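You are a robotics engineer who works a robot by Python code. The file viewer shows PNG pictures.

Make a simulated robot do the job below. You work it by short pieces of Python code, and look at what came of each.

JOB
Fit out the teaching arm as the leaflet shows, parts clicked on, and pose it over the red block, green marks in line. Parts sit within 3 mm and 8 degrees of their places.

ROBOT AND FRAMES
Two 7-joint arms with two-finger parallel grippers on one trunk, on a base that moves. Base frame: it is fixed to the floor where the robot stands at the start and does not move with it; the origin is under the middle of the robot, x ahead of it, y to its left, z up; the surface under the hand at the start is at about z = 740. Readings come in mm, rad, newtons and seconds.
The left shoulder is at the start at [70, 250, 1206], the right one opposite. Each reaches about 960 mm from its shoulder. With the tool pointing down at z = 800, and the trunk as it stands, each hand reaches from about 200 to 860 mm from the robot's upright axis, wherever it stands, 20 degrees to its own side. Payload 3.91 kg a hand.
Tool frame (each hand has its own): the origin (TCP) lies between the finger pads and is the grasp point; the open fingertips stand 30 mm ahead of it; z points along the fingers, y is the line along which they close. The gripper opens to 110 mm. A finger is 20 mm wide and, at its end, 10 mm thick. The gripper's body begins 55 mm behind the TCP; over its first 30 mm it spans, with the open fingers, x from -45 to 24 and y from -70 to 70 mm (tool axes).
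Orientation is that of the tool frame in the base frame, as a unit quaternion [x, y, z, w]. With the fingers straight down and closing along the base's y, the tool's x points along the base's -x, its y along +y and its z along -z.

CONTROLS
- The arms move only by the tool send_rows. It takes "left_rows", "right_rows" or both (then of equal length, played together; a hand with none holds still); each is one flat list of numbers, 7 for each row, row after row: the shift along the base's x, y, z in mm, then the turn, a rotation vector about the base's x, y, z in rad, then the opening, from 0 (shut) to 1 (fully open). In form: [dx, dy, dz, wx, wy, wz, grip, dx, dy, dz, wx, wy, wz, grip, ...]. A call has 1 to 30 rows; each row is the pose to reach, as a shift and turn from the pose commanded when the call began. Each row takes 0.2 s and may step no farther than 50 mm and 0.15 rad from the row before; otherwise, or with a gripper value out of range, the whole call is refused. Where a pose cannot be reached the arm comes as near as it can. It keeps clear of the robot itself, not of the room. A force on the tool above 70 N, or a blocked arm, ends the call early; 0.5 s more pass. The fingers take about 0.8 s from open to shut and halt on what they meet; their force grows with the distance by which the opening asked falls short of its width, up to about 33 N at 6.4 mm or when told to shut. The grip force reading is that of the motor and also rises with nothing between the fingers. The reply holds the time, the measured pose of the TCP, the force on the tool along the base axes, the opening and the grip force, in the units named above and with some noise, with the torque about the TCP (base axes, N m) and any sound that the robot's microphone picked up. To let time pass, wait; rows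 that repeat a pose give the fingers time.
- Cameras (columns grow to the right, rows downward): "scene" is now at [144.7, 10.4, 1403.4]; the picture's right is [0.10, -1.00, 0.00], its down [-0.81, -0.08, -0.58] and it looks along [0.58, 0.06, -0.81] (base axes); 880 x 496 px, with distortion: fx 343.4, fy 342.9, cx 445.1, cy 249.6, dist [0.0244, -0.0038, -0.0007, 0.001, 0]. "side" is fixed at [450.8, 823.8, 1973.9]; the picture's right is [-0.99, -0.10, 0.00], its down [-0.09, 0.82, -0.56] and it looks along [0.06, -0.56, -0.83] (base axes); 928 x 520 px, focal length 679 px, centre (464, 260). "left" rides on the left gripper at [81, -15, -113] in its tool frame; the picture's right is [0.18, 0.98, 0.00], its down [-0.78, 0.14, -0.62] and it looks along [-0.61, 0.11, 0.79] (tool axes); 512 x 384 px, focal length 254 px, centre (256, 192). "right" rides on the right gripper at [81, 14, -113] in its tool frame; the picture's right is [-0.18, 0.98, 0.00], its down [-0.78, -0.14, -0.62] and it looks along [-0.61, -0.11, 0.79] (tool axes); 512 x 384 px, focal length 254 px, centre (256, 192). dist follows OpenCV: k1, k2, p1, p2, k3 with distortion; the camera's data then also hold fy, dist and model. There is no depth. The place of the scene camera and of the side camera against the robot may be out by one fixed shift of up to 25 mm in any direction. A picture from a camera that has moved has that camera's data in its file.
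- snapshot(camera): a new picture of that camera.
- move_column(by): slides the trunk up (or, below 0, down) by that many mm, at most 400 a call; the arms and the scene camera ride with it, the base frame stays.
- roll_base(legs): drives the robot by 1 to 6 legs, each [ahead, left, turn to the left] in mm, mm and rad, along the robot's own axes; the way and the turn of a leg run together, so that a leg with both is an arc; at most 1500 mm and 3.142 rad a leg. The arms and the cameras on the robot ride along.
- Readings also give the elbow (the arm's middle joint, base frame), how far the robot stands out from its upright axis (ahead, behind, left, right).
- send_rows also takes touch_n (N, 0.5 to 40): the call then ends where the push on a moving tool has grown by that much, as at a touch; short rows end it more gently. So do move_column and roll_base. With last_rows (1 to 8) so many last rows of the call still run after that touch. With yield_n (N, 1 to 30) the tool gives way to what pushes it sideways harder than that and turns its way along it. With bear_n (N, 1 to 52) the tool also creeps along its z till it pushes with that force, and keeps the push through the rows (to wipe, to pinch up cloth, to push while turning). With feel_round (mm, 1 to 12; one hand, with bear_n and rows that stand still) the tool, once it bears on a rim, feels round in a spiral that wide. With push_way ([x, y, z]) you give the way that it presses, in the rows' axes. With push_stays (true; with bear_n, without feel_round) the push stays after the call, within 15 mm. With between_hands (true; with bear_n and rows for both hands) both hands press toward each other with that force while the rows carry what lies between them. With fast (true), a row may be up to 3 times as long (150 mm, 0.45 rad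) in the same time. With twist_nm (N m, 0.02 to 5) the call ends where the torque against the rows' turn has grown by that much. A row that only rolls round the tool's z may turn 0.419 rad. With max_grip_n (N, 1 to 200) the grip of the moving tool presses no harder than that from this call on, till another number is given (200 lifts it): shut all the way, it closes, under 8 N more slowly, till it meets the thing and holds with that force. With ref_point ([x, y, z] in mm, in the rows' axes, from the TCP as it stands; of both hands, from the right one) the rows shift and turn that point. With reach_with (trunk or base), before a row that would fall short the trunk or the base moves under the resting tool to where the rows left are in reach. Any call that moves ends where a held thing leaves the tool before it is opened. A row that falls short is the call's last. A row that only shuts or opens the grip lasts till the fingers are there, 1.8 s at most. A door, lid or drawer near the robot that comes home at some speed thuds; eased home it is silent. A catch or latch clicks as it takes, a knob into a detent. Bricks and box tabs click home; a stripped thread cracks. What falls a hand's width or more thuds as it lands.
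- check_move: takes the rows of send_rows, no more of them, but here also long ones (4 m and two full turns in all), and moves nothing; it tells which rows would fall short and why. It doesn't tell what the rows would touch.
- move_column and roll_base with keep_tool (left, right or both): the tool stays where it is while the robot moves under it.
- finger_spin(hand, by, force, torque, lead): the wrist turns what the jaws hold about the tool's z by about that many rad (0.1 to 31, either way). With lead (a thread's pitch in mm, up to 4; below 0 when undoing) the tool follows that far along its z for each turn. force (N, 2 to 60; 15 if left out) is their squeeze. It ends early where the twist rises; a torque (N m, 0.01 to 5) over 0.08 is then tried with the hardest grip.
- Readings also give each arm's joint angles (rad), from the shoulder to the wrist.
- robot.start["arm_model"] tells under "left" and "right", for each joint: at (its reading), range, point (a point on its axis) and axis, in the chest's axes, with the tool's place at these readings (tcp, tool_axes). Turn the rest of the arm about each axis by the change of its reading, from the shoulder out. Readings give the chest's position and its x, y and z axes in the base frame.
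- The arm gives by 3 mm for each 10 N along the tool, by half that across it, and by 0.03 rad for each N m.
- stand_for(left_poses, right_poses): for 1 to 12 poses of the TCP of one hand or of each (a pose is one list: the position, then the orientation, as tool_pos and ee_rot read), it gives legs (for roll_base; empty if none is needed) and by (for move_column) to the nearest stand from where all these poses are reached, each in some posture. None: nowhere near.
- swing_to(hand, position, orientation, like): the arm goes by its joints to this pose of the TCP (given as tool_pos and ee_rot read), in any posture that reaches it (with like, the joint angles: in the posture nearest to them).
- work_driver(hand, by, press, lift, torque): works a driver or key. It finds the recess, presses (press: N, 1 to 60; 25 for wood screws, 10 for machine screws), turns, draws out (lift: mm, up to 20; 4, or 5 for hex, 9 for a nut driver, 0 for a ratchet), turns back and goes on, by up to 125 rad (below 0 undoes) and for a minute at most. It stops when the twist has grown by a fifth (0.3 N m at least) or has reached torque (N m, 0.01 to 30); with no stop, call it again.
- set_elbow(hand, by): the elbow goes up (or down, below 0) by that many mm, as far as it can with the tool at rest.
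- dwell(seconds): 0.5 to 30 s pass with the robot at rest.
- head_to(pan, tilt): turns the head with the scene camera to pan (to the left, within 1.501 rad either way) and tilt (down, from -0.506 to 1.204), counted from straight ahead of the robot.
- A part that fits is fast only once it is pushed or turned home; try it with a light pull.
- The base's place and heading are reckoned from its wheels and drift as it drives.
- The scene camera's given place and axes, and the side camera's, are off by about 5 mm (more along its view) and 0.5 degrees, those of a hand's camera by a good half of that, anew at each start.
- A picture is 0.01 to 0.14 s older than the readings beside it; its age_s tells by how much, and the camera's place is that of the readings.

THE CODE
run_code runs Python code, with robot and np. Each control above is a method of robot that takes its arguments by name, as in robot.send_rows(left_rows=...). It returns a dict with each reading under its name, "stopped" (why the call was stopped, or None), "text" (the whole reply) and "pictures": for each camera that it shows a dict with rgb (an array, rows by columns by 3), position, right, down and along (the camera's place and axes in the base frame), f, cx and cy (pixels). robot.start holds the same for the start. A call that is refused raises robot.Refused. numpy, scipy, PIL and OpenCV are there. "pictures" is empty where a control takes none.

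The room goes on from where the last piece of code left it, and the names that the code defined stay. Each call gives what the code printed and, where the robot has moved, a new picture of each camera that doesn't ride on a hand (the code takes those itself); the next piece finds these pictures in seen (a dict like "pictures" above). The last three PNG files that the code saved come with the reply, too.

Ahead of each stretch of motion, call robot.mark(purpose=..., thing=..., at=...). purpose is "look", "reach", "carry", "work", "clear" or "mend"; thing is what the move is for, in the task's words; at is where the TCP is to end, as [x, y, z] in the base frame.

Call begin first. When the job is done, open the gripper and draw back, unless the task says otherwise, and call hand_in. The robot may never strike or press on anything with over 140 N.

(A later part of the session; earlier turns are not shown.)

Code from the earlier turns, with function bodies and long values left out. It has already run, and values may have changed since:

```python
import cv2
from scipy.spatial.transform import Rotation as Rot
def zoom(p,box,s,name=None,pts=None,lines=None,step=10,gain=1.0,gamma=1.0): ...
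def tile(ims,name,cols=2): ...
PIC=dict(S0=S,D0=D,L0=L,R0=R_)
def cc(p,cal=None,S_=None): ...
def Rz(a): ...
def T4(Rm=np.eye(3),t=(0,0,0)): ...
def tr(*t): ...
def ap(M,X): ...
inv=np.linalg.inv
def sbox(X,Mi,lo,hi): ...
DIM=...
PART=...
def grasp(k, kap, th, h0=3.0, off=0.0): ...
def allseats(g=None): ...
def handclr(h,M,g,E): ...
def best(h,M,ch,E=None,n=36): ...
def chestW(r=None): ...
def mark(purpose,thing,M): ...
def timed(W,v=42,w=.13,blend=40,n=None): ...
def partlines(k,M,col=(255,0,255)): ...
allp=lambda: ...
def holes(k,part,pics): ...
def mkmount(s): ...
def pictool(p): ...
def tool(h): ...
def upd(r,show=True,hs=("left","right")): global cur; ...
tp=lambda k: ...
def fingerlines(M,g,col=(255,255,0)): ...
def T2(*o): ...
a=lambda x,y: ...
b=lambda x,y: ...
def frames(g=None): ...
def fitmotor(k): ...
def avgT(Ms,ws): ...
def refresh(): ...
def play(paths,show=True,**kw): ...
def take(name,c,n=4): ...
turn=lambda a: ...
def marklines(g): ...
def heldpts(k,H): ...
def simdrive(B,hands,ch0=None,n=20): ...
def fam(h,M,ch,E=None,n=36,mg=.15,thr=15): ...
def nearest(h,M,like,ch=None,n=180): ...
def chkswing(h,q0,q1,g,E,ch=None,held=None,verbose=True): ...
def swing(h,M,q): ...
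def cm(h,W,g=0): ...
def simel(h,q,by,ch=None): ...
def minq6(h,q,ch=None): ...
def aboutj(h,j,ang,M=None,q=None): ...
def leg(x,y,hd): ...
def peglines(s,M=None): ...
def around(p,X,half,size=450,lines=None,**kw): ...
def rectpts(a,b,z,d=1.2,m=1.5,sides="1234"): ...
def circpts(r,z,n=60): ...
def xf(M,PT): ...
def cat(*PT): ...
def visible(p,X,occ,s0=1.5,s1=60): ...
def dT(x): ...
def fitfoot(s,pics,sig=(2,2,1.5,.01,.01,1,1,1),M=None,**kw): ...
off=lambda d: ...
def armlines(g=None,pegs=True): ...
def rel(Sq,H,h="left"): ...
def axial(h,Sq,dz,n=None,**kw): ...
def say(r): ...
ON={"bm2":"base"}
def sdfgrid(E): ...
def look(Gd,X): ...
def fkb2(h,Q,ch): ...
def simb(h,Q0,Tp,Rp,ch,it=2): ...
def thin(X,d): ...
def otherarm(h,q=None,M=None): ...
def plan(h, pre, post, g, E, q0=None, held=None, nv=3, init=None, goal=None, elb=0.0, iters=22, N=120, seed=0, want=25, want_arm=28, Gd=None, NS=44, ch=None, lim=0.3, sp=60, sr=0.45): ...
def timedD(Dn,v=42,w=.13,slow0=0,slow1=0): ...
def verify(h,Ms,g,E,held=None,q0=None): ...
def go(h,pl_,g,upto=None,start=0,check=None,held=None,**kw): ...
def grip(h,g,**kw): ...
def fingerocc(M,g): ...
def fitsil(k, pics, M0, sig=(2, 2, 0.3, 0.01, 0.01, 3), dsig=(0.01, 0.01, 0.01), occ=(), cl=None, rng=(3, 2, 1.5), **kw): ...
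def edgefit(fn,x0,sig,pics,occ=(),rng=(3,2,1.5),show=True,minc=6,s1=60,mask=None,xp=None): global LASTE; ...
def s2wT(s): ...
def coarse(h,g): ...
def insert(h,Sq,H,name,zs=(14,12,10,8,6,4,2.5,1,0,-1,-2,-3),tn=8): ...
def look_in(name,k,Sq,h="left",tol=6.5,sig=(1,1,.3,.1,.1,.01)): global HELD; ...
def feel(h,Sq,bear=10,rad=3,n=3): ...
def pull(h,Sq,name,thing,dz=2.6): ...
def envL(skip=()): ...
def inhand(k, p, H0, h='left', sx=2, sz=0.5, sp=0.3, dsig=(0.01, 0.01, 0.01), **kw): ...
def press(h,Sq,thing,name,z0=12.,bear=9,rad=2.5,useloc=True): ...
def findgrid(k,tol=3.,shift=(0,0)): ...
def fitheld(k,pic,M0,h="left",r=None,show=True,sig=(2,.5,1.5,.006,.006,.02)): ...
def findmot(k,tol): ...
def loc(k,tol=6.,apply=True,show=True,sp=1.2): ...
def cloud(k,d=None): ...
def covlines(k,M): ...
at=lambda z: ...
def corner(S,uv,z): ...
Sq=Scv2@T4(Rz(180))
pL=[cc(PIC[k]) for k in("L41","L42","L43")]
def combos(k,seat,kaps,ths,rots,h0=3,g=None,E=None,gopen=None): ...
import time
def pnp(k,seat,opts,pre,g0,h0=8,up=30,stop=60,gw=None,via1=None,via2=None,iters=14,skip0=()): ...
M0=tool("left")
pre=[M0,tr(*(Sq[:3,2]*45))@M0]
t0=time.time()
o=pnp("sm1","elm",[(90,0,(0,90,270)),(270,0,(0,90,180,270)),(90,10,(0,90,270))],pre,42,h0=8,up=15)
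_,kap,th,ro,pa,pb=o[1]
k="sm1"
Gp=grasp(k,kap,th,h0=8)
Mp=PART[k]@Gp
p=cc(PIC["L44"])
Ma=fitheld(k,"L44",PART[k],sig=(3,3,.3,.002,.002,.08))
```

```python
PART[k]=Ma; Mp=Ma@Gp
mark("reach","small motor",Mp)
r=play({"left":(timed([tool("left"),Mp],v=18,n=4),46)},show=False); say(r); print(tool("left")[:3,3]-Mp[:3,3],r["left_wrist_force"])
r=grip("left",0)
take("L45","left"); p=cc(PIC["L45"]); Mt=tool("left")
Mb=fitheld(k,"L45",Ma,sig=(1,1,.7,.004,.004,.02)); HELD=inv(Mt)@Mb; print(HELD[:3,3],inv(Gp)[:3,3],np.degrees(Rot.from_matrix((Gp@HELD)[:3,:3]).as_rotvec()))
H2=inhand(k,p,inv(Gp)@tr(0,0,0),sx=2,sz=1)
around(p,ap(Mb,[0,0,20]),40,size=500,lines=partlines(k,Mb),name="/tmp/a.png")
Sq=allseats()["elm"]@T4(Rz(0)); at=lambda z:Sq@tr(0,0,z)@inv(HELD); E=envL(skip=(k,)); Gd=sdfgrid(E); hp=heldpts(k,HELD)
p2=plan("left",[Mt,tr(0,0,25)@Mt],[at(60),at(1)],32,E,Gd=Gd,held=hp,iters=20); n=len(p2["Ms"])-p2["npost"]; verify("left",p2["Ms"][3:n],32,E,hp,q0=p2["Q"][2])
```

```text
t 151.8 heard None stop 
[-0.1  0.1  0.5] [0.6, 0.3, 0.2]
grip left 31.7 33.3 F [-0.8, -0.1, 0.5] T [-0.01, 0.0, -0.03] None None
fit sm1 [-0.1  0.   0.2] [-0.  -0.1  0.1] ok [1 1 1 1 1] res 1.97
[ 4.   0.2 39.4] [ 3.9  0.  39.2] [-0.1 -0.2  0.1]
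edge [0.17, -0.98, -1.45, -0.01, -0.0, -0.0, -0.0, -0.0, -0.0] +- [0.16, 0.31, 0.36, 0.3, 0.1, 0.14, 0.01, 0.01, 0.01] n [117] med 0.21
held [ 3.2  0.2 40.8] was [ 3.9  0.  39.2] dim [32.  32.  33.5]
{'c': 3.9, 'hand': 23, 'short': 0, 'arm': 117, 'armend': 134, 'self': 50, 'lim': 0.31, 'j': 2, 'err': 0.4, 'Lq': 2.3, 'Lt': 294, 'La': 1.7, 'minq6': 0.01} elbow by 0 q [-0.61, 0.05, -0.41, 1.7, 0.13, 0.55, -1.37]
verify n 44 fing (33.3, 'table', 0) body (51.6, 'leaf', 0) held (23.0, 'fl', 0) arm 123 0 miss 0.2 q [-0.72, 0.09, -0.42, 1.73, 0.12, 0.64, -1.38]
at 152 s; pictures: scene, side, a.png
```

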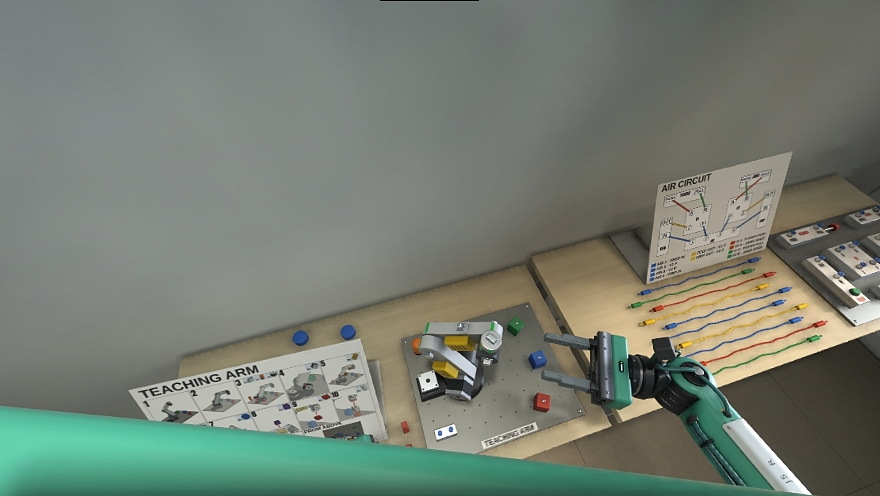

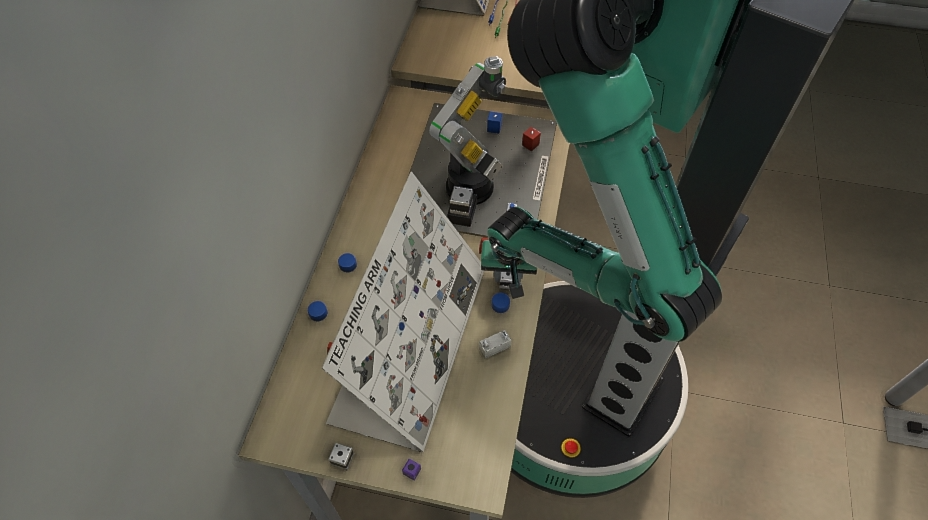

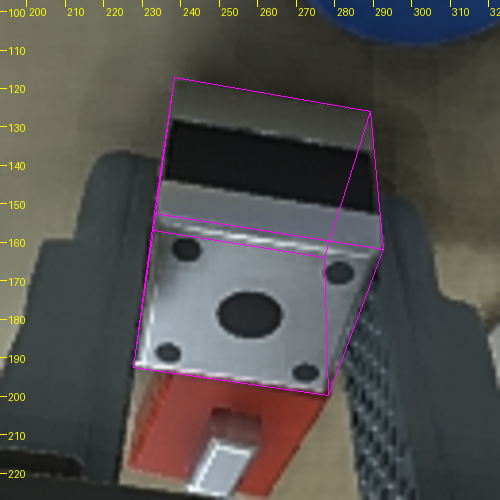

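```python
HELD[:3,3]=[3.8,.2,39.8]
mark("carry","small motor",at(1))
r=go("left",p2,0)
take("L46","left"); loc("L46"); p=cc(PIC["L46"])
S0=allseats()["elm"]
Ma,x=fitfoot("elm",[p],M=S0,sig=(2,2,1,.01,.01,.7,.1,.1),rng=(4,2,1.2),minc=3); print((inv(S0)@Ma)[:3,3])
Mb=fitheld(k,"L46",tool("left")@HELD,sig=(1,1,.7,.004,.004,.02)); print((inv(tool("left"))@Mb)[:3,3])
tile([zoom(p,(0,0,512,384),1.5,step=50,lines=armlines()),around(p,Sq[:3,3],22,size=570,gain=1.6,lines=peglines("elm",Ma))],"/tmp/a.png")
```

```text
t 156.2 stop None {} pos [483.8 -90.6 978.4] err [1.854, 0.002] F [1.0, -0.2, -0.6] w 31.7 
  q [-0.73, 0.08, -0.42, 1.73, 0.1, 0.65, -1.36] pred [-0.72, 0.09, -0.42, 1.72, 0.12, 0.64, -1.38]
loc L46 n 1 dx [0. 0. 0.] dr [0. 0. 0.] rms 0.0
edge [2.2, 0.11, 0.26, 0.0, -0.0, 0.0, 0.02, -0.0] +- [0.19, 0.48, 0.93, 0.01, 0.01, 0.63, 0.1, 0.1] n [50] med 0.2
[2.2 0.1 0.3]
fit sm1 [-0.1  0.1  0.4] [-0.1 -0.  -0.4] ok [1 1 1 1 1] res 2.83
[ 3.8  0.1 39.4]
at 156 s; pictures: scene, side, a.png
```

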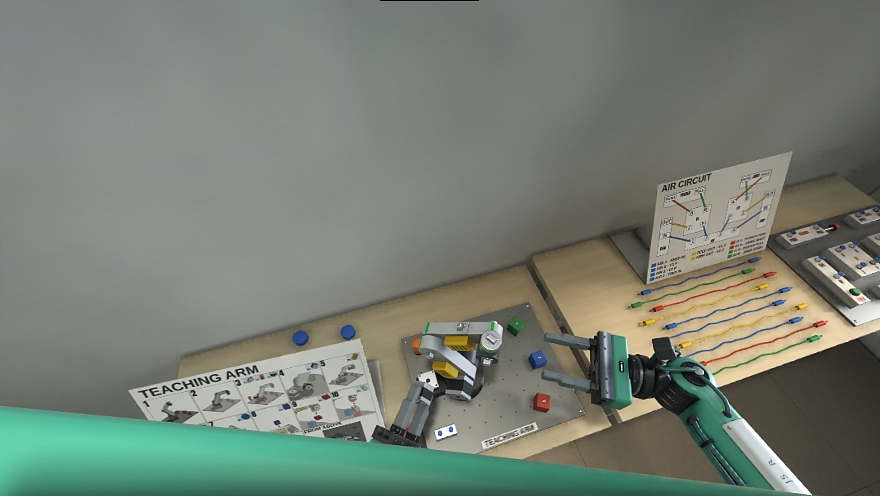

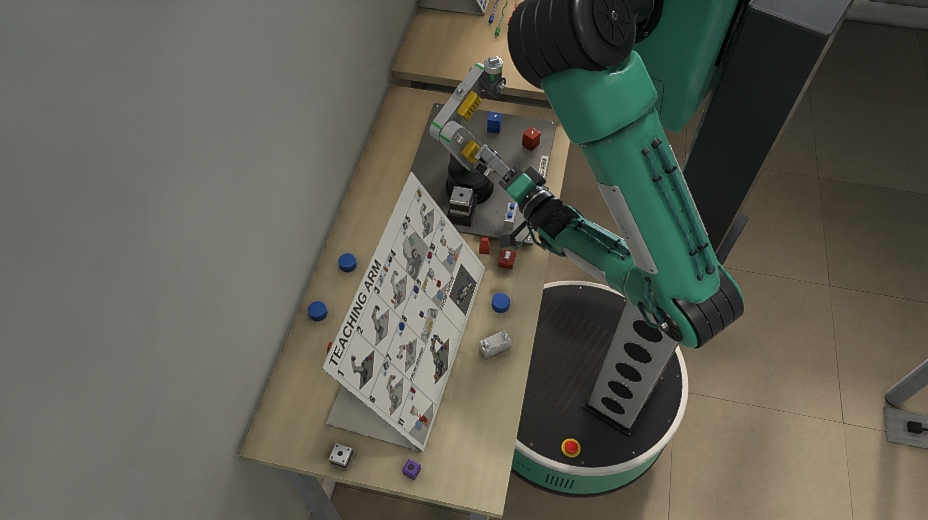

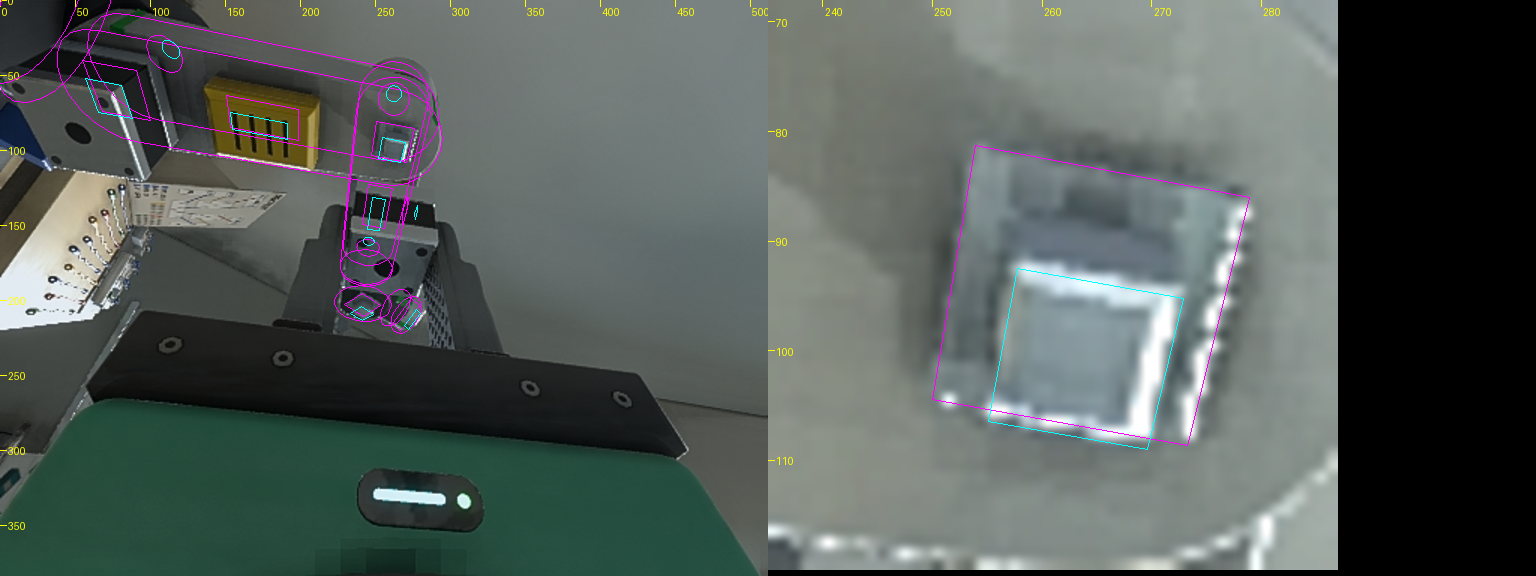

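```python
Sq=Ma.copy(); Selm=Ma.copy()
mark("carry","small motor",at(1))
r=play({"left":(timed([tool("left"),at(16)],v=16,n=5),None)},show=False); say(r)
take("L47","left"); p=cc(PIC["L47"]); rel(Sq,HELD); take("R47","right")
Mc,x=fitfoot("elm",[p],M=Sq,sig=(1,1,.3,.01,.01,.3,.1,.1),rng=(2,1.2),minc=3,occ=[lambda Y,Mi=inv(tool("left")@HELD):sbox(Y,Mi,(-17,-17,-1),(17,17,34))])
tile([zoom(p,(0,0,512,384),1.3,step=50),around(p,Sq[:3,3],25,size=500,gain=1.6,lines=peglines("elm",Sq)+partlines(k,tool("left")@HELD,(0,255,0)))],"/tmp/a.png")
```

```text
t 157.4 heard None stop 
  in seat [-0.5  0.8 15.7] [-0.1  0.   0.1] F [-1.8  0.8  0.1] T [0.04, 0.05, -0.05]
edge [0.05, 1.47, -0.08, -0.0, 0.0, 0.01, 0.0, 0.01] +- [0.36, 0.27, 0.29, 0.01, 0.01, 0.3, 0.1, 0.1] n [20] med 0.19
at 157 s; pictures: scene, side, a.png
```

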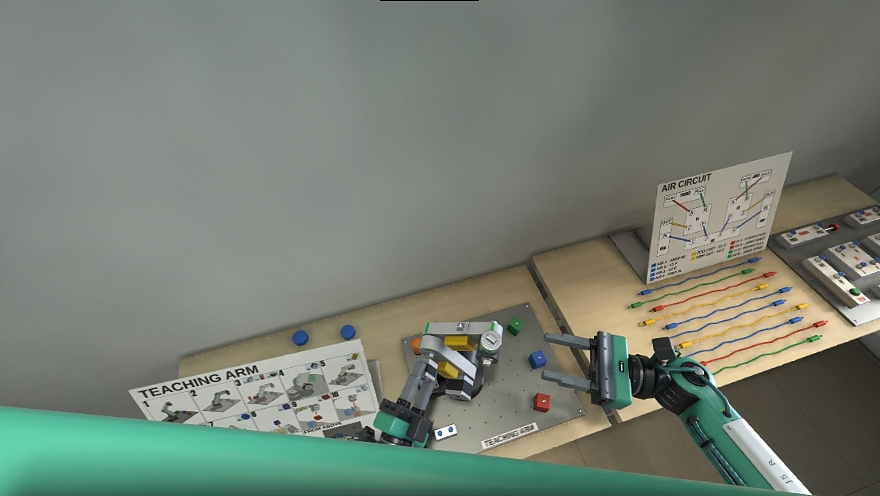

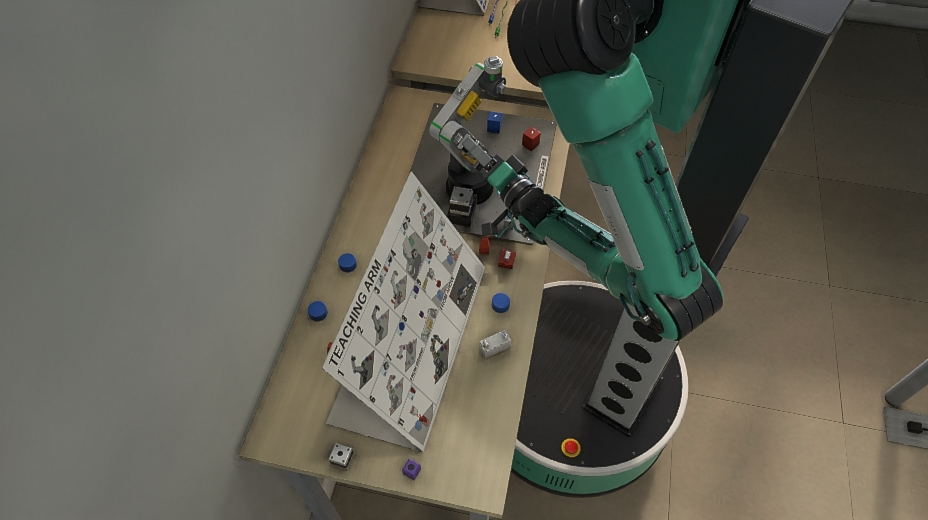

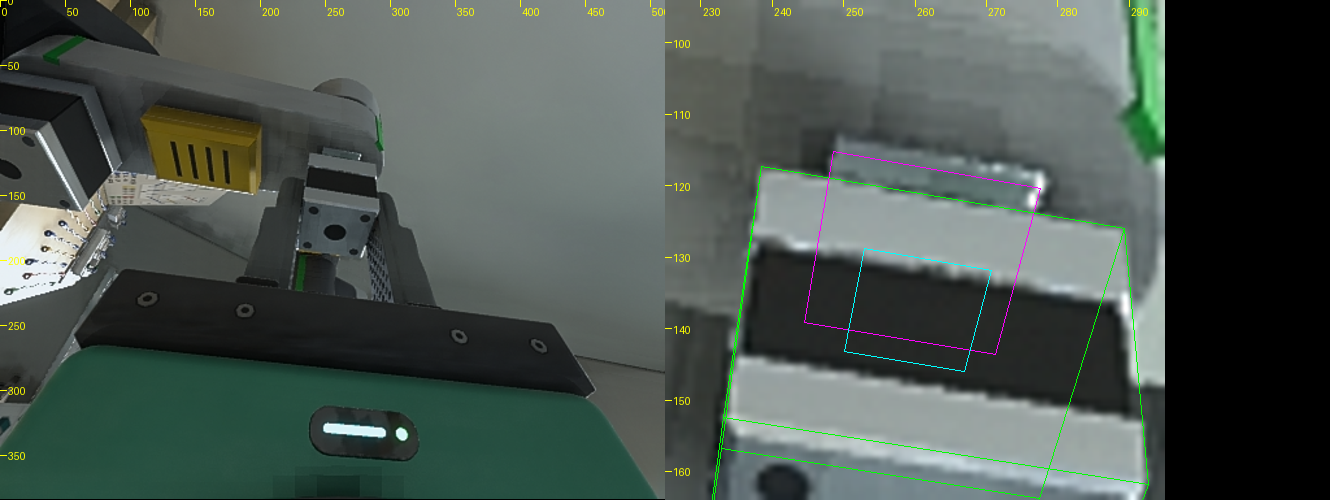

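```python
pr=cc(PIC["R47"])
tile([around(pr,ap(Sq,[0,0,20]),45,size=600,lines=peglines("elm",Sq)+partlines(k,tool("left")@HELD,(0,255,0))),around(pr,ap(Sq,[0,0,20]),45,size=600)],"/tmp/a.png")
# relative pose between the two left pictures from the cover's outline and the big motor
for nm in("L46","L47"):
    q=cc(PIC[nm]); M1,d=fitsil("y1",[q],PART["y1"],sig=(3,3,3,.002,.002,.2),rng=(4,2,1.5)); print(nm,(inv(Sq)@M1)[:3,3])
```

```text
edge [0.33, -2.69, -6.99, 0.0, -0.0, -0.01, -0.0, 0.0, -0.0] +- [0.27, 0.34, 0.65, 0.0, 0.0, 0.17, 0.01, 0.01, 0.01] n [173] med 0.2
L46 [-70.1  -2.5  -5.4]
edge [-0.42, -0.7, -4.64, -0.0, -0.0, -0.03, -0.0, -0.0, -0.0] +- [0.19, 0.35, 0.52, 0.0, 0.0, 0.17, 0.01, 0.01, 0.01] n [162] med 0.2
L47 [-70.8  -0.5  -3. ]
at 157 s; pictures: a.png
```

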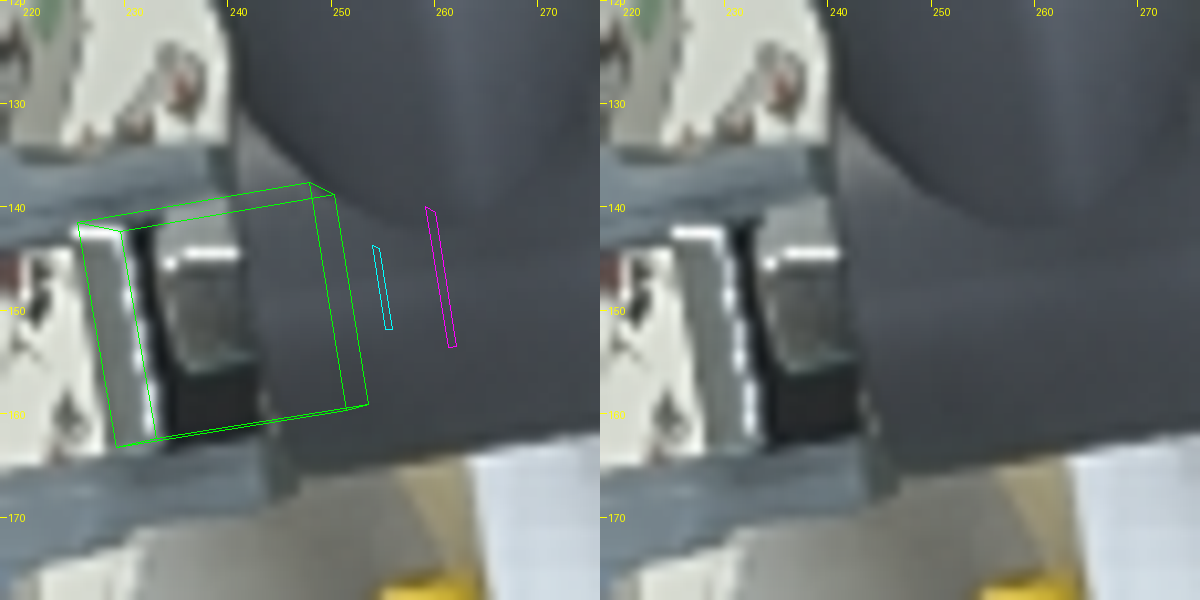

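```python
Sq=Sq@tr(0,1.0,-.7)
r=press("left",Sq,"small motor","L48",bear=6,useloc=False); say(r); p=cc(PIC["L48"]); take("R48","right")
tile([zoom(p,(0,0,512,384),1.3,step=50),zoom(cc(PIC["R47"]),(200,60,340,200),3.5),zoom(cc(PIC["R48"]),(200,60,340,200),3.5)],"/tmp/a.png",cols=3)
```

```text
{'left_mean force': [-2.12, 0.24, -1.77], 'right_mean force': [-0.03, 0.07, 0.09], 'the left tool went since the first touch': [0.4, -0.9, -0.2], 'heard': 'snap', 'stopped in row 2 (left hand)': 'it sank and bears again, or is held from two sides; the commanded pose is now the measured one'} 160.7 stopped in row 2 (left hand): it sank and bears again, or is held from two sides; the commanded pose is now the measured one
  in seat [-1.7 -0.1  0.6] [-0.1  0.   0.1] F [ 0.9 -1.3  1.5] T [-0.02, 0.05, 0.05]
t 160.7 heard snap stop stopped in row 2 (left hand): it sank and bears again, or is
at 161 s; pictures: scene, side, a.png
```

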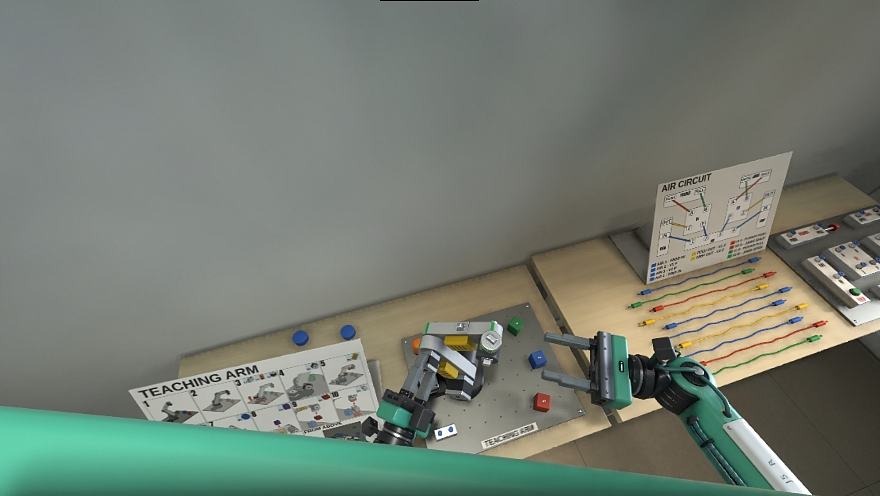

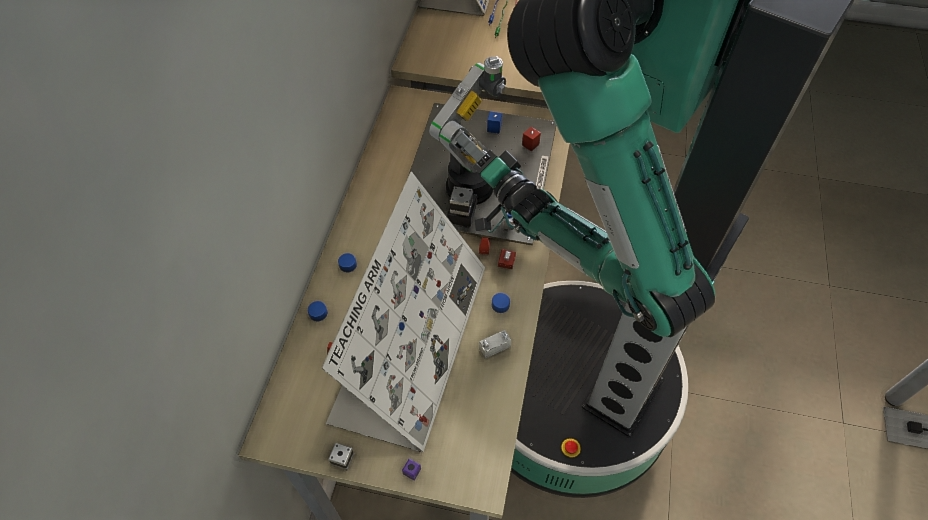

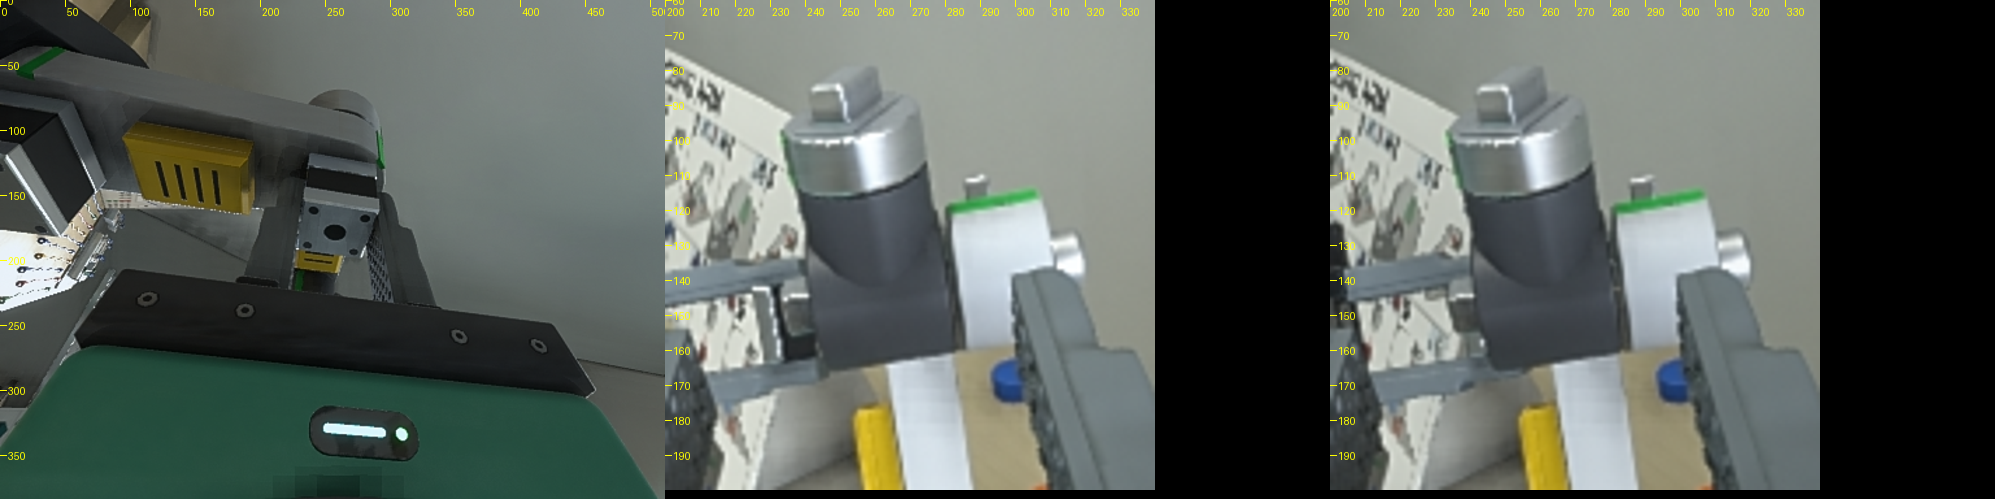

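```python
mark("work","small motor",tool("left")); r=axial("left",Sq,4.0,n=2); say(r); take("L49","left"); rel(Sq,HELD); take("R49","right")
tile([zoom(cc(PIC[n_]),(180,60,340,220),3.5) for n_ in("L48","L49","R48","R49")],"/tmp/a.png",cols=4)
PART[k]=allseats()["elm"]@tr(0,0,.5); ON[k]="elm"; Sprev=Sq.copy()
combos("sm2","wrm",(0,90,180,270),(0,12),(0,90,180,270),h0=8)
```

```text
t 161.4 heard None stop 
  in seat [-1.6 -0.1  0.6] [-0.   0.1  0.1] F [-4.   0.7 -7.2] T [0.03, -0.04, 0.02]
pick 0 0 ((59.9, 'leaf'), (12.1, 'leaf')) -6
pick 0 12 ((69.5, 'leaf'), (38.0, 'leaf')) 44
pick 90 0 ((66.0, 'leaf'), (22.2, 'leaf')) -5
pick 90 12 ((56.3, 'leaf'), (4.3, 'leaf')) 11
pick 180 0 ((59.9, 'leaf'), (16.7, 'leaf')) -5
pick 180 12 ((51.8, 'leaf'), (1.4, 'leaf')) -34
pick 270 0 ((66.0, 'leaf'), (22.2, 'leaf')) -6
pick 270 12 ((75.8, 'leaf'), (31.8, 'leaf')) 7
place th 0 rot 0 camdir [-0.06, -0.08, 0.99] ((9.0, 'wr'), (73.3, 'peg_wrm')) 182 [-0.1, 0.3, -1.4, 1.8, -1.6, -1.2, -1.6]
place th 0 rot 90 camdir [0.59, 0.8, 0.1] ((9.0, 'wr'), (73.3, 'peg_wrm')) 182 [-0.1, 0.3, -1.4, 1.8, -1.6, -1.2, -0.0]
place th 0 rot 180 camdir [0.06, 0.08, -0.99] ((9.0, 'wr'), (73.3, 'peg_wrm')) 182 [-0.1, 0.3, -1.4, 1.8, -1.6, -1.2, 1.5]
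place th 0 rot 270 camdir [-0.59, -0.8, -0.1] ((9.0, 'wr'), (73.3, 'peg_wrm')) 182 [-0.1, 0.3, -1.4, 1.8, 1.5, 1.2, -0.0]
place th 12 rot 0 camdir [0.11, -0.21, 0.97] ((9.0, 'wr'), (68.4, 'o_hand')) 178 [-0.2, 0.2, -1.2, 1.9, -1.5, -1.1, -1.8]
place th 12 rot 90 camdir [0.74, 0.66, 0.1] ((9.0, 'wr'), (73.6, 'peg_wrm')) 181 [-0.2, 0.3, -1.2, 1.9, -1.7, -0.9, -0.0]
place th 12 rot 180 camdir [0.23, -0.04, -0.97] ((9.0, 'wr'), (73.6, 'peg_wrm')) 179 [-0.3, 0.2, -1.1, 1.7, -2.1, -1.1, 1.8]
place th 12 rot 270 camdir [-0.41, -0.91, -0.1] ((9.0, 'wr'), (73.6, 'peg_wrm')) 180 [-0.2, 0.1, -1.3, 1.7, 1.4, 1.3, -0.0]
at 161 s; pictures: scene, side
```

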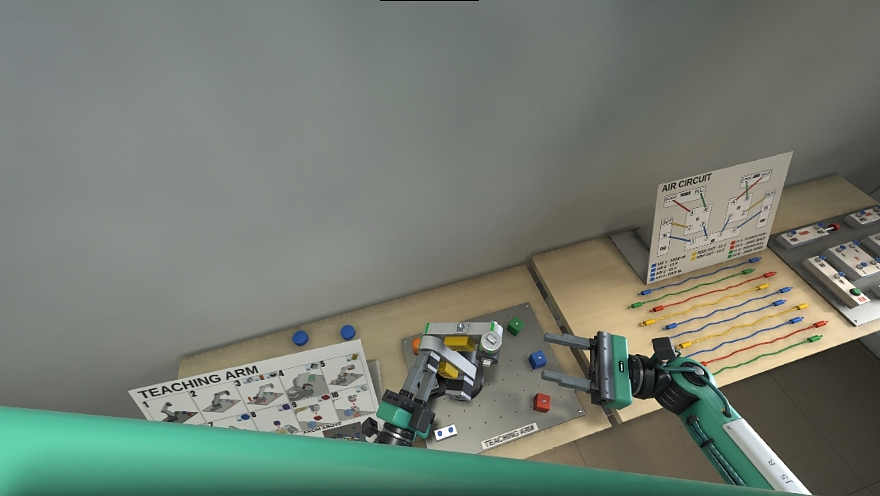

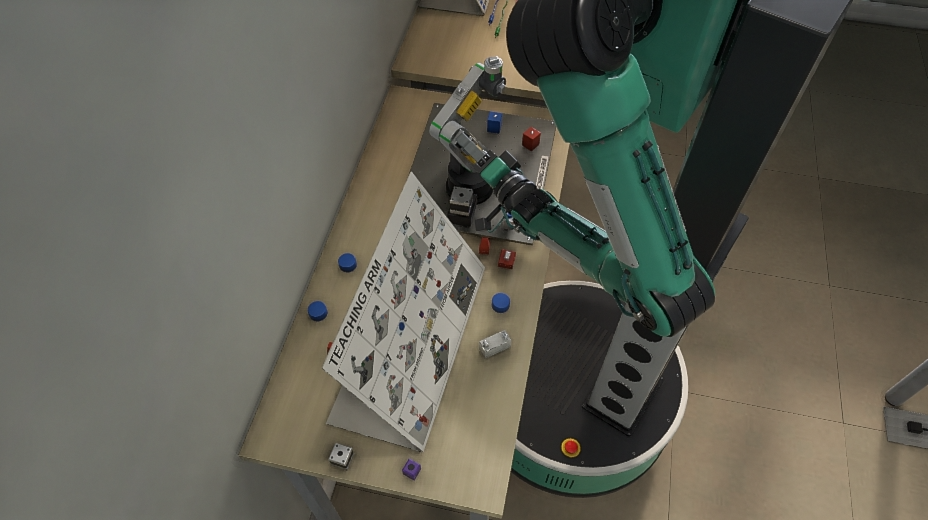

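```python
def shift(a,b,box):
    x0,y0,x1,y1=box; A=cv2.cvtColor(PIC[a]["rgb"],cv2.COLOR_RGB2GRAY).astype(np.float32); B=cv2.cvtColor(PIC[b]["rgb"],cv2.COLOR_RGB2GRAY).astype(np.float32)
    Wp=np.array([[1,0,x0],[0,1,y0]],np.float32); _,Wp=cv2.findTransformECC(A[y0:y1,x0:x1],B,Wp,cv2.MOTION_TRANSLATION,(3,100,1e-6),None,1); return np.round(Wp[:,2]-[x0,y0],2)
for b in("R48","R49"): print(b,shift("R47",b,(238,76,308,135)),shift("R47",b,(262,168,292,215)))
M0=tool("left"); pre=[M0,tr(*(Sprev[:3,2]*45))@M0]
o=pnp("sm2","wrm",[(0,16,(0,90))],pre,42,h0=8,up=15,via1=[(470,50,990),(520,300,980),(620,480,900)],via2=[(640,490,880),(520,330,990),(430,30,1040)],iters=22)
```

```text
R48 [0.3 0.1] [ 0.1 -0.7]
R49 [-1.1 -0.2] [-1.  -2.3]
pick 0 16 {'c': 7.3, 'hand': 21, 'short': 0, 'arm': 52, 'armend': 53, 'self': 54, 'lim': 0.31, 'j': 1, 'err': 1.3, 'Lq': 4.0, 'Lt': 790, 'La': 1.7, 'minq6': 0.47} elbow by 0 q [-0.03, 1.16, -1.12, 1.01, -0.72, 0.53, 0.86]
   place 0 {'c': 8.9, 'hand': 25, 'short': 0, 'arm': 51, 'armend': 164, 'self': 58, 'lim': 0.35, 'j': 4, 'err': 1.1, 'Lq': 4.8, 'Lt': 910, 'La': 2.4, 'minq6': 0.02} elbow by 0 q [0.08, 0.27, -1.52, 1.93, -1.18, -1.46, -1.8]
   place 90 {'c': 7.7, 'hand': 25, 'short': 0, 'arm': 51, 'armend': 179, 'self': 57, 'lim': 0.44, 'j': 4, 'err': 1.0, 'Lq': 3.5, 'Lt': 905, 'La': 1.8, 'minq6': 0.01} elbow by 0 q [-0.11, 0.39, -1.29, 1.89, -1.6, -0.9, -0.01]
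[(15.0, 0, 16, 90), (16.2, 0, 16, 0)]
at 161 s; pictures: none, as the robot has not moved
```

```python
for b in("R48","R49"): print(b,"leaflet",shift("R47",b,(188,75,230,125)),"cap",shift("R47",b,(290,160,300,178)),"fingers",shift("R47",b,(100,225,400,290)),"wrist",shift("R47",b,(238,76,308,135)))
tile([zoom(cc(PIC[n_]),(180,60,340,240),4) for n_ in("R48","R49")],"/tmp/a.png",cols=2)
```

```text
R48 leaflet [ 0.1 -0.1] cap [0.1 0. ] fingers [ 0.1 -0.1] wrist [0.3 0.1]
R49 leaflet [-0.4 -0.4] cap [-0.3 -0.1] fingers [-0.2  0. ] wrist [-1.1 -0.2]
at 161 s; pictures: a.png
```

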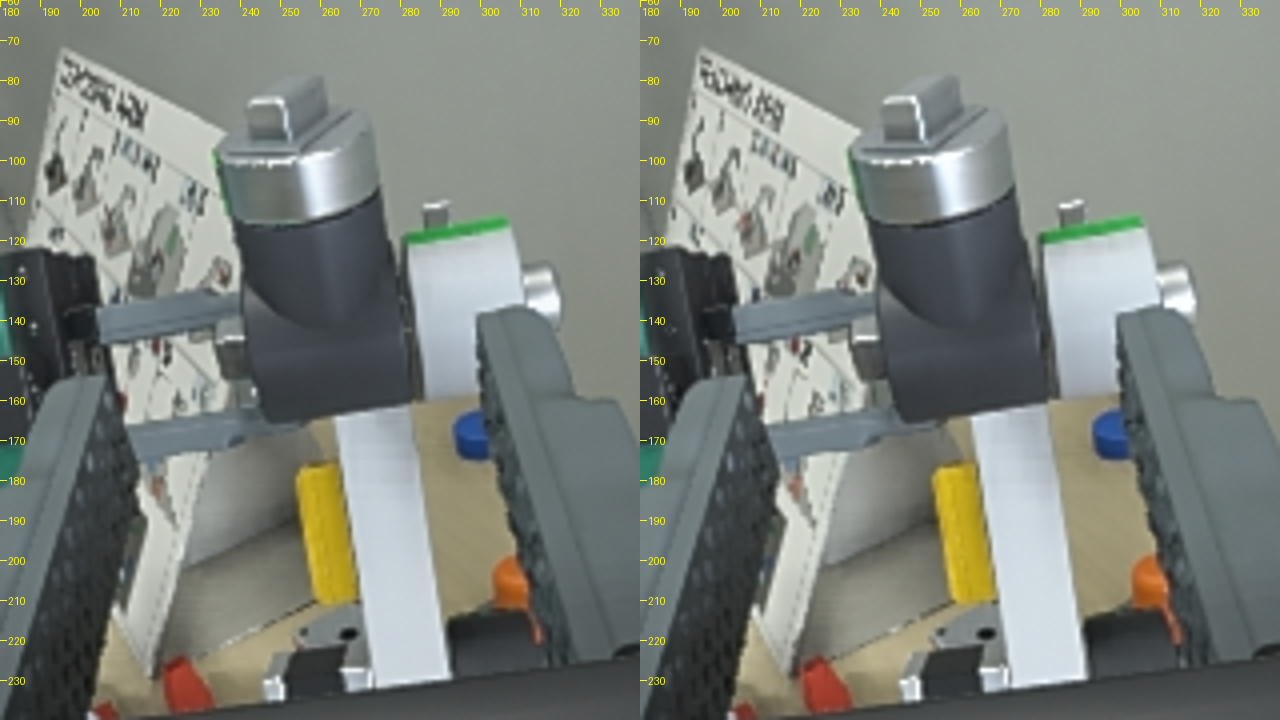

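```python
_,kap,th,ro,pa,pb=o[0]; k="sm2"; Gp=grasp(k,kap,th,h0=8); Mp=PART[k]@Gp
verify("left",pa["Ms"],46,envL(skip=(k,"sm1")))
mark("clear","small motor",pre[1]); grip("left",42)
mark("reach","second small motor",Mp)
r=go("left",pa,(42,46))
take("L50","left"); p=cc(PIC["L50"]); take("R50","right")
Ma=fitheld(k,"L50",PART[k],sig=(3,3,.3,.002,.002,.08)); print(Ma[:3,3],PART[k][:3,3]); print("wrist",shift("R47","R50",(238,76,308,135)),"leaflet",shift("R47","R50",(188,75,230,120)))
tile([zoom(p,(0,0,512,384),1.3,step=50,lines=allp()),around(p,ap(Ma,[0,0,20]),40,size=500,lines=partlines(k,Ma))],"/tmp/a.png")
```

```text
verify n 49 fing (8.0, 'table', 48) body (34.9, 'leaf', 45) held None arm 52 46 miss 0.2 q [-0.03, 1.16, -1.12, 1.01, -0.72, 0.53, 0.86]
grip left 42.5 0.0 F [0.1, 0.3, -0.9] T [0.01, 0.07, 0.01] None None
t 168.4 stop None {} pos [708.6 444.4 822. ] err [4.67, 0.005] F [-0.5, -1.0, -0.5] w 46.4 
  q [-0.09, 1.29, -1.1, 1.2, -0.7, 0.47, 0.9] pred [-0.05, 1.28, -1.14, 1.17, -0.72, 0.48, 0.92]
fit sm2 [-1.4  0.5  0.3] [0.  0.  0.1] ok [1 1 1 1 1] res 0.58
[710.5 436.  740.5] [711.2 437.3 740.2]
wrist [-0.3  0.9] leaflet [-0.3 -0.2]
at 168 s; pictures: scene, side, a.png
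```

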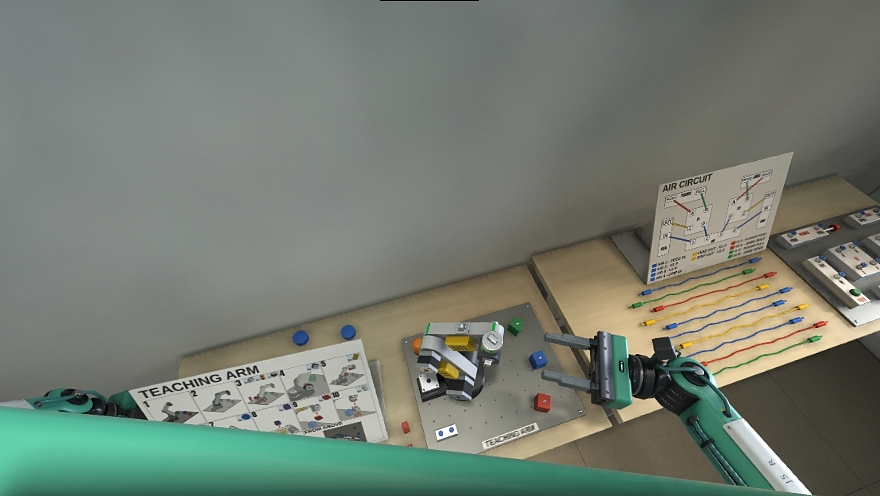

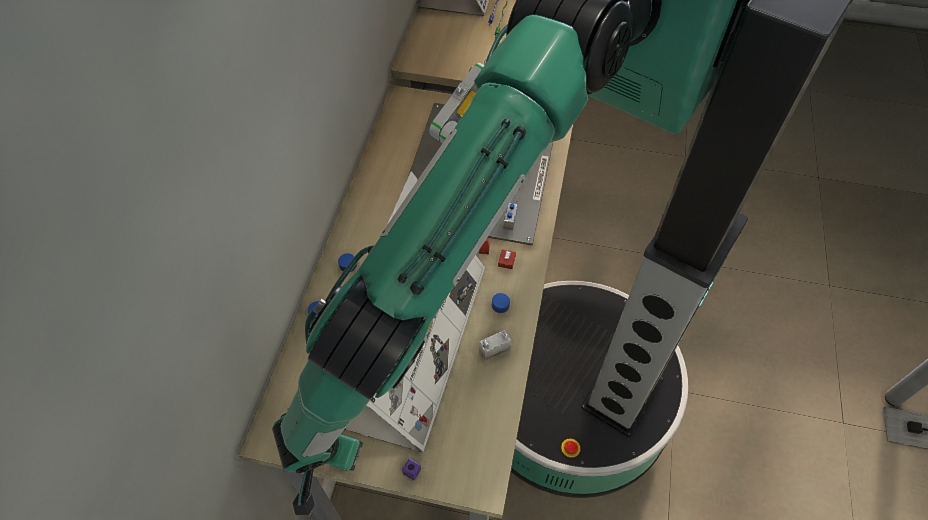

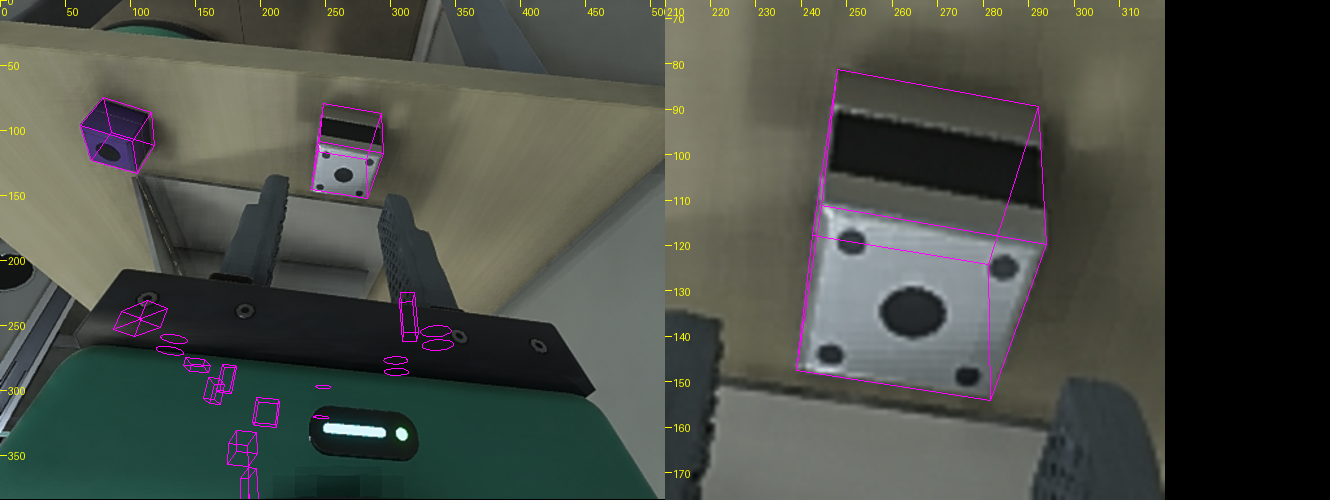

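```python
PART[k]=Ma; Mp=Ma@Gp
mark("reach","second small motor",Mp)
r=play({"left":(timed([tool("left"),Mp],v=18,n=4),46)},show=False); say(r); print(tool("left")[:3,3]-Mp[:3,3],r["left_wrist_force"])
r=grip("left",0)
take("L51","left"); p=cc(PIC["L51"]); Mt=tool("left")
Mb=fitheld(k,"L51",Ma,sig=(1,1,.7,.004,.004,.02)); HELD=inv(Mt)@Mb; print(HELD[:3,3],inv(Gp)[:3,3],np.degrees(Rot.from_matrix((Gp@HELD)[:3,:3]).as_rotvec()))
H2=inhand(k,p,HELD,sx=2,sz=1)
around(p,ap(Mb,[0,0,20]),40,size=500,lines=partlines(k,Mb),name="/tmp/a.png")
Sq=allseats()["wrm"]@T4(Rz(90)); at=lambda z:Sq@tr(0,0,z)@inv(HELD); E=envL(skip=(k,)); Gd=sdfgrid(E); hp=heldpts(k,HELD)
p2=plan("left",[Mt,tr(0,0,25)@Mt],[at(60),at(1)],32,E,Gd=Gd,held=hp,iters=26,init=dict(via=[(640,490,880),(520,330,990),(430,30,1040)])); n=len(p2["Ms"])-p2["npost"]; verify("left",p2["Ms"][3:n],32,E,hp,q0=p2["Q"][2])
```

```text
t 169.7 heard None stop 
[ 0.8 -0.1 -0.7] [-0.8, 0.3, -0.4]
grip left 31.5 33.3 F [-0.1, 0.8, 1.1] T [-0.02, -0.01, 0.04] None None
fit sm2 [ 0.9 -1.5 -0.2] [-0.  -0.1  0.2] ok [1 1 1 1 1] res 0.27
[ 6.8  0.2 38.6] [ 6.4 -0.  39.3] [-0.1  0.  -0. ]
edge [-0.55, -0.1, -0.72, 0.0, -0.0, -0.01, -0.0, -0.0, -0.0] +- [0.39, 0.12, 0.35, 0.1, 0.3, 0.15, 0.01, 0.01, 0.01] n [114] med 0.25
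held [ 6.5  0.3 39.4] was [ 6.8  0.2 38.6] dim [32.  32.  33.5]
{'c': 7.7, 'hand': 25, 'short': 0, 'arm': 49, 'armend': 178, 'self': 63, 'lim': 0.46, 'j': 4, 'err': 1.4, 'Lq': 3.3, 'Lt': 907, 'La': 1.8, 'minq6': 0.02} elbow by 0 q [-0.08, 0.39, -1.31, 1.89, -1.57, -0.93, -0.02]
verify n 44 fing (26.1, 'leaf', 15) body (22.4, 'leaf', 7) held (25.0, 'table', 0) arm 48 3 miss 0.2 q [-0.16, 0.43, -1.38, 1.92, -1.68, -1.0, 0.0]
at 171 s; pictures: scene, side, a.png
```

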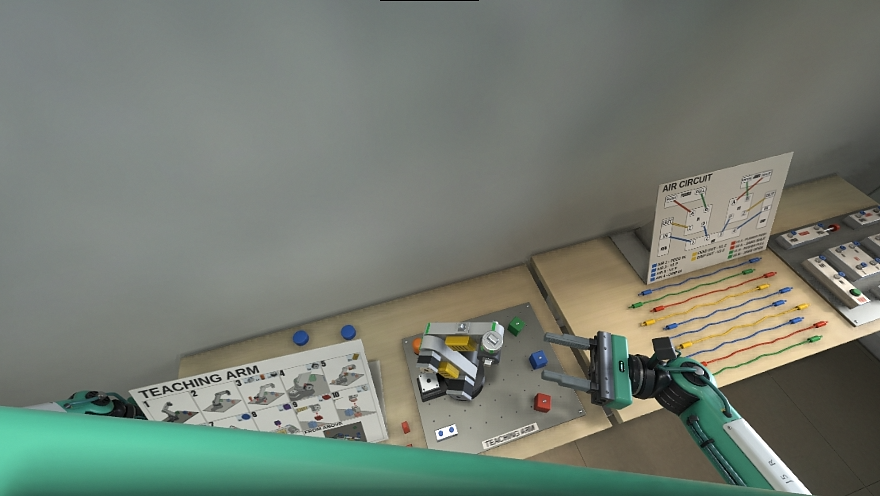

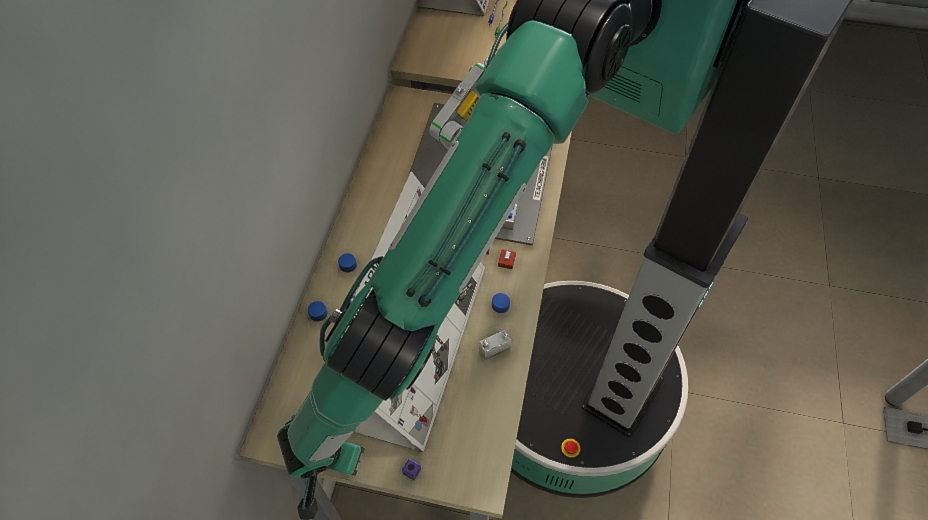

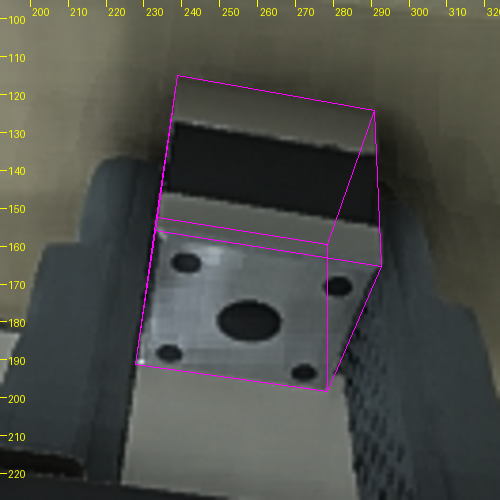

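```python
HELD[:3,3]=(HELD[:3,3]+H2[:3,3])/2
mark("carry","second small motor",at(1))
r=go("left",p2,0)
take("L52","left"); loc("L52"); p=cc(PIC["L52"]); take("R52","right"); pr=cc(PIC["R52"])
S0=allseats()["wrm"]
tile([zoom(p,(0,0,512,384),1.5,step=50,lines=armlines()),around(p,Sq[:3,3],26,size=570,gain=1.8,lines=peglines("wrm",S0))],"/tmp/a.png")
tile([around(pr,ap(Sq,[0,0,30]),75,size=600,lines=peglines("wrm",Sq)+partlines(k,tool("left")@HELD,(0,255,0))),around(pr,ap(Sq,[0,0,0]),25,size=600,lines=peglines("wrm",Sq))],"/tmp/b.png")
```

```text
t 176.7 stop None {} pos [ 410.1 -173.9 1045.6] err [2.109, 0.002] F [0.5, -0.7, -1.5] w 31.5 
  q [-0.22, 0.42, -1.33, 1.92, -1.72, -0.96, 0.0] pred [-0.16, 0.43, -1.38, 1.92, -1.68, -1.0, 0.0]
loc L52 n 7 dx [-0.8  1.1 -1. ] dr [ 0.1 -1.6 -1.7] rms 0.11
at 177 s; pictures: scene, side, a.png, b.png
```

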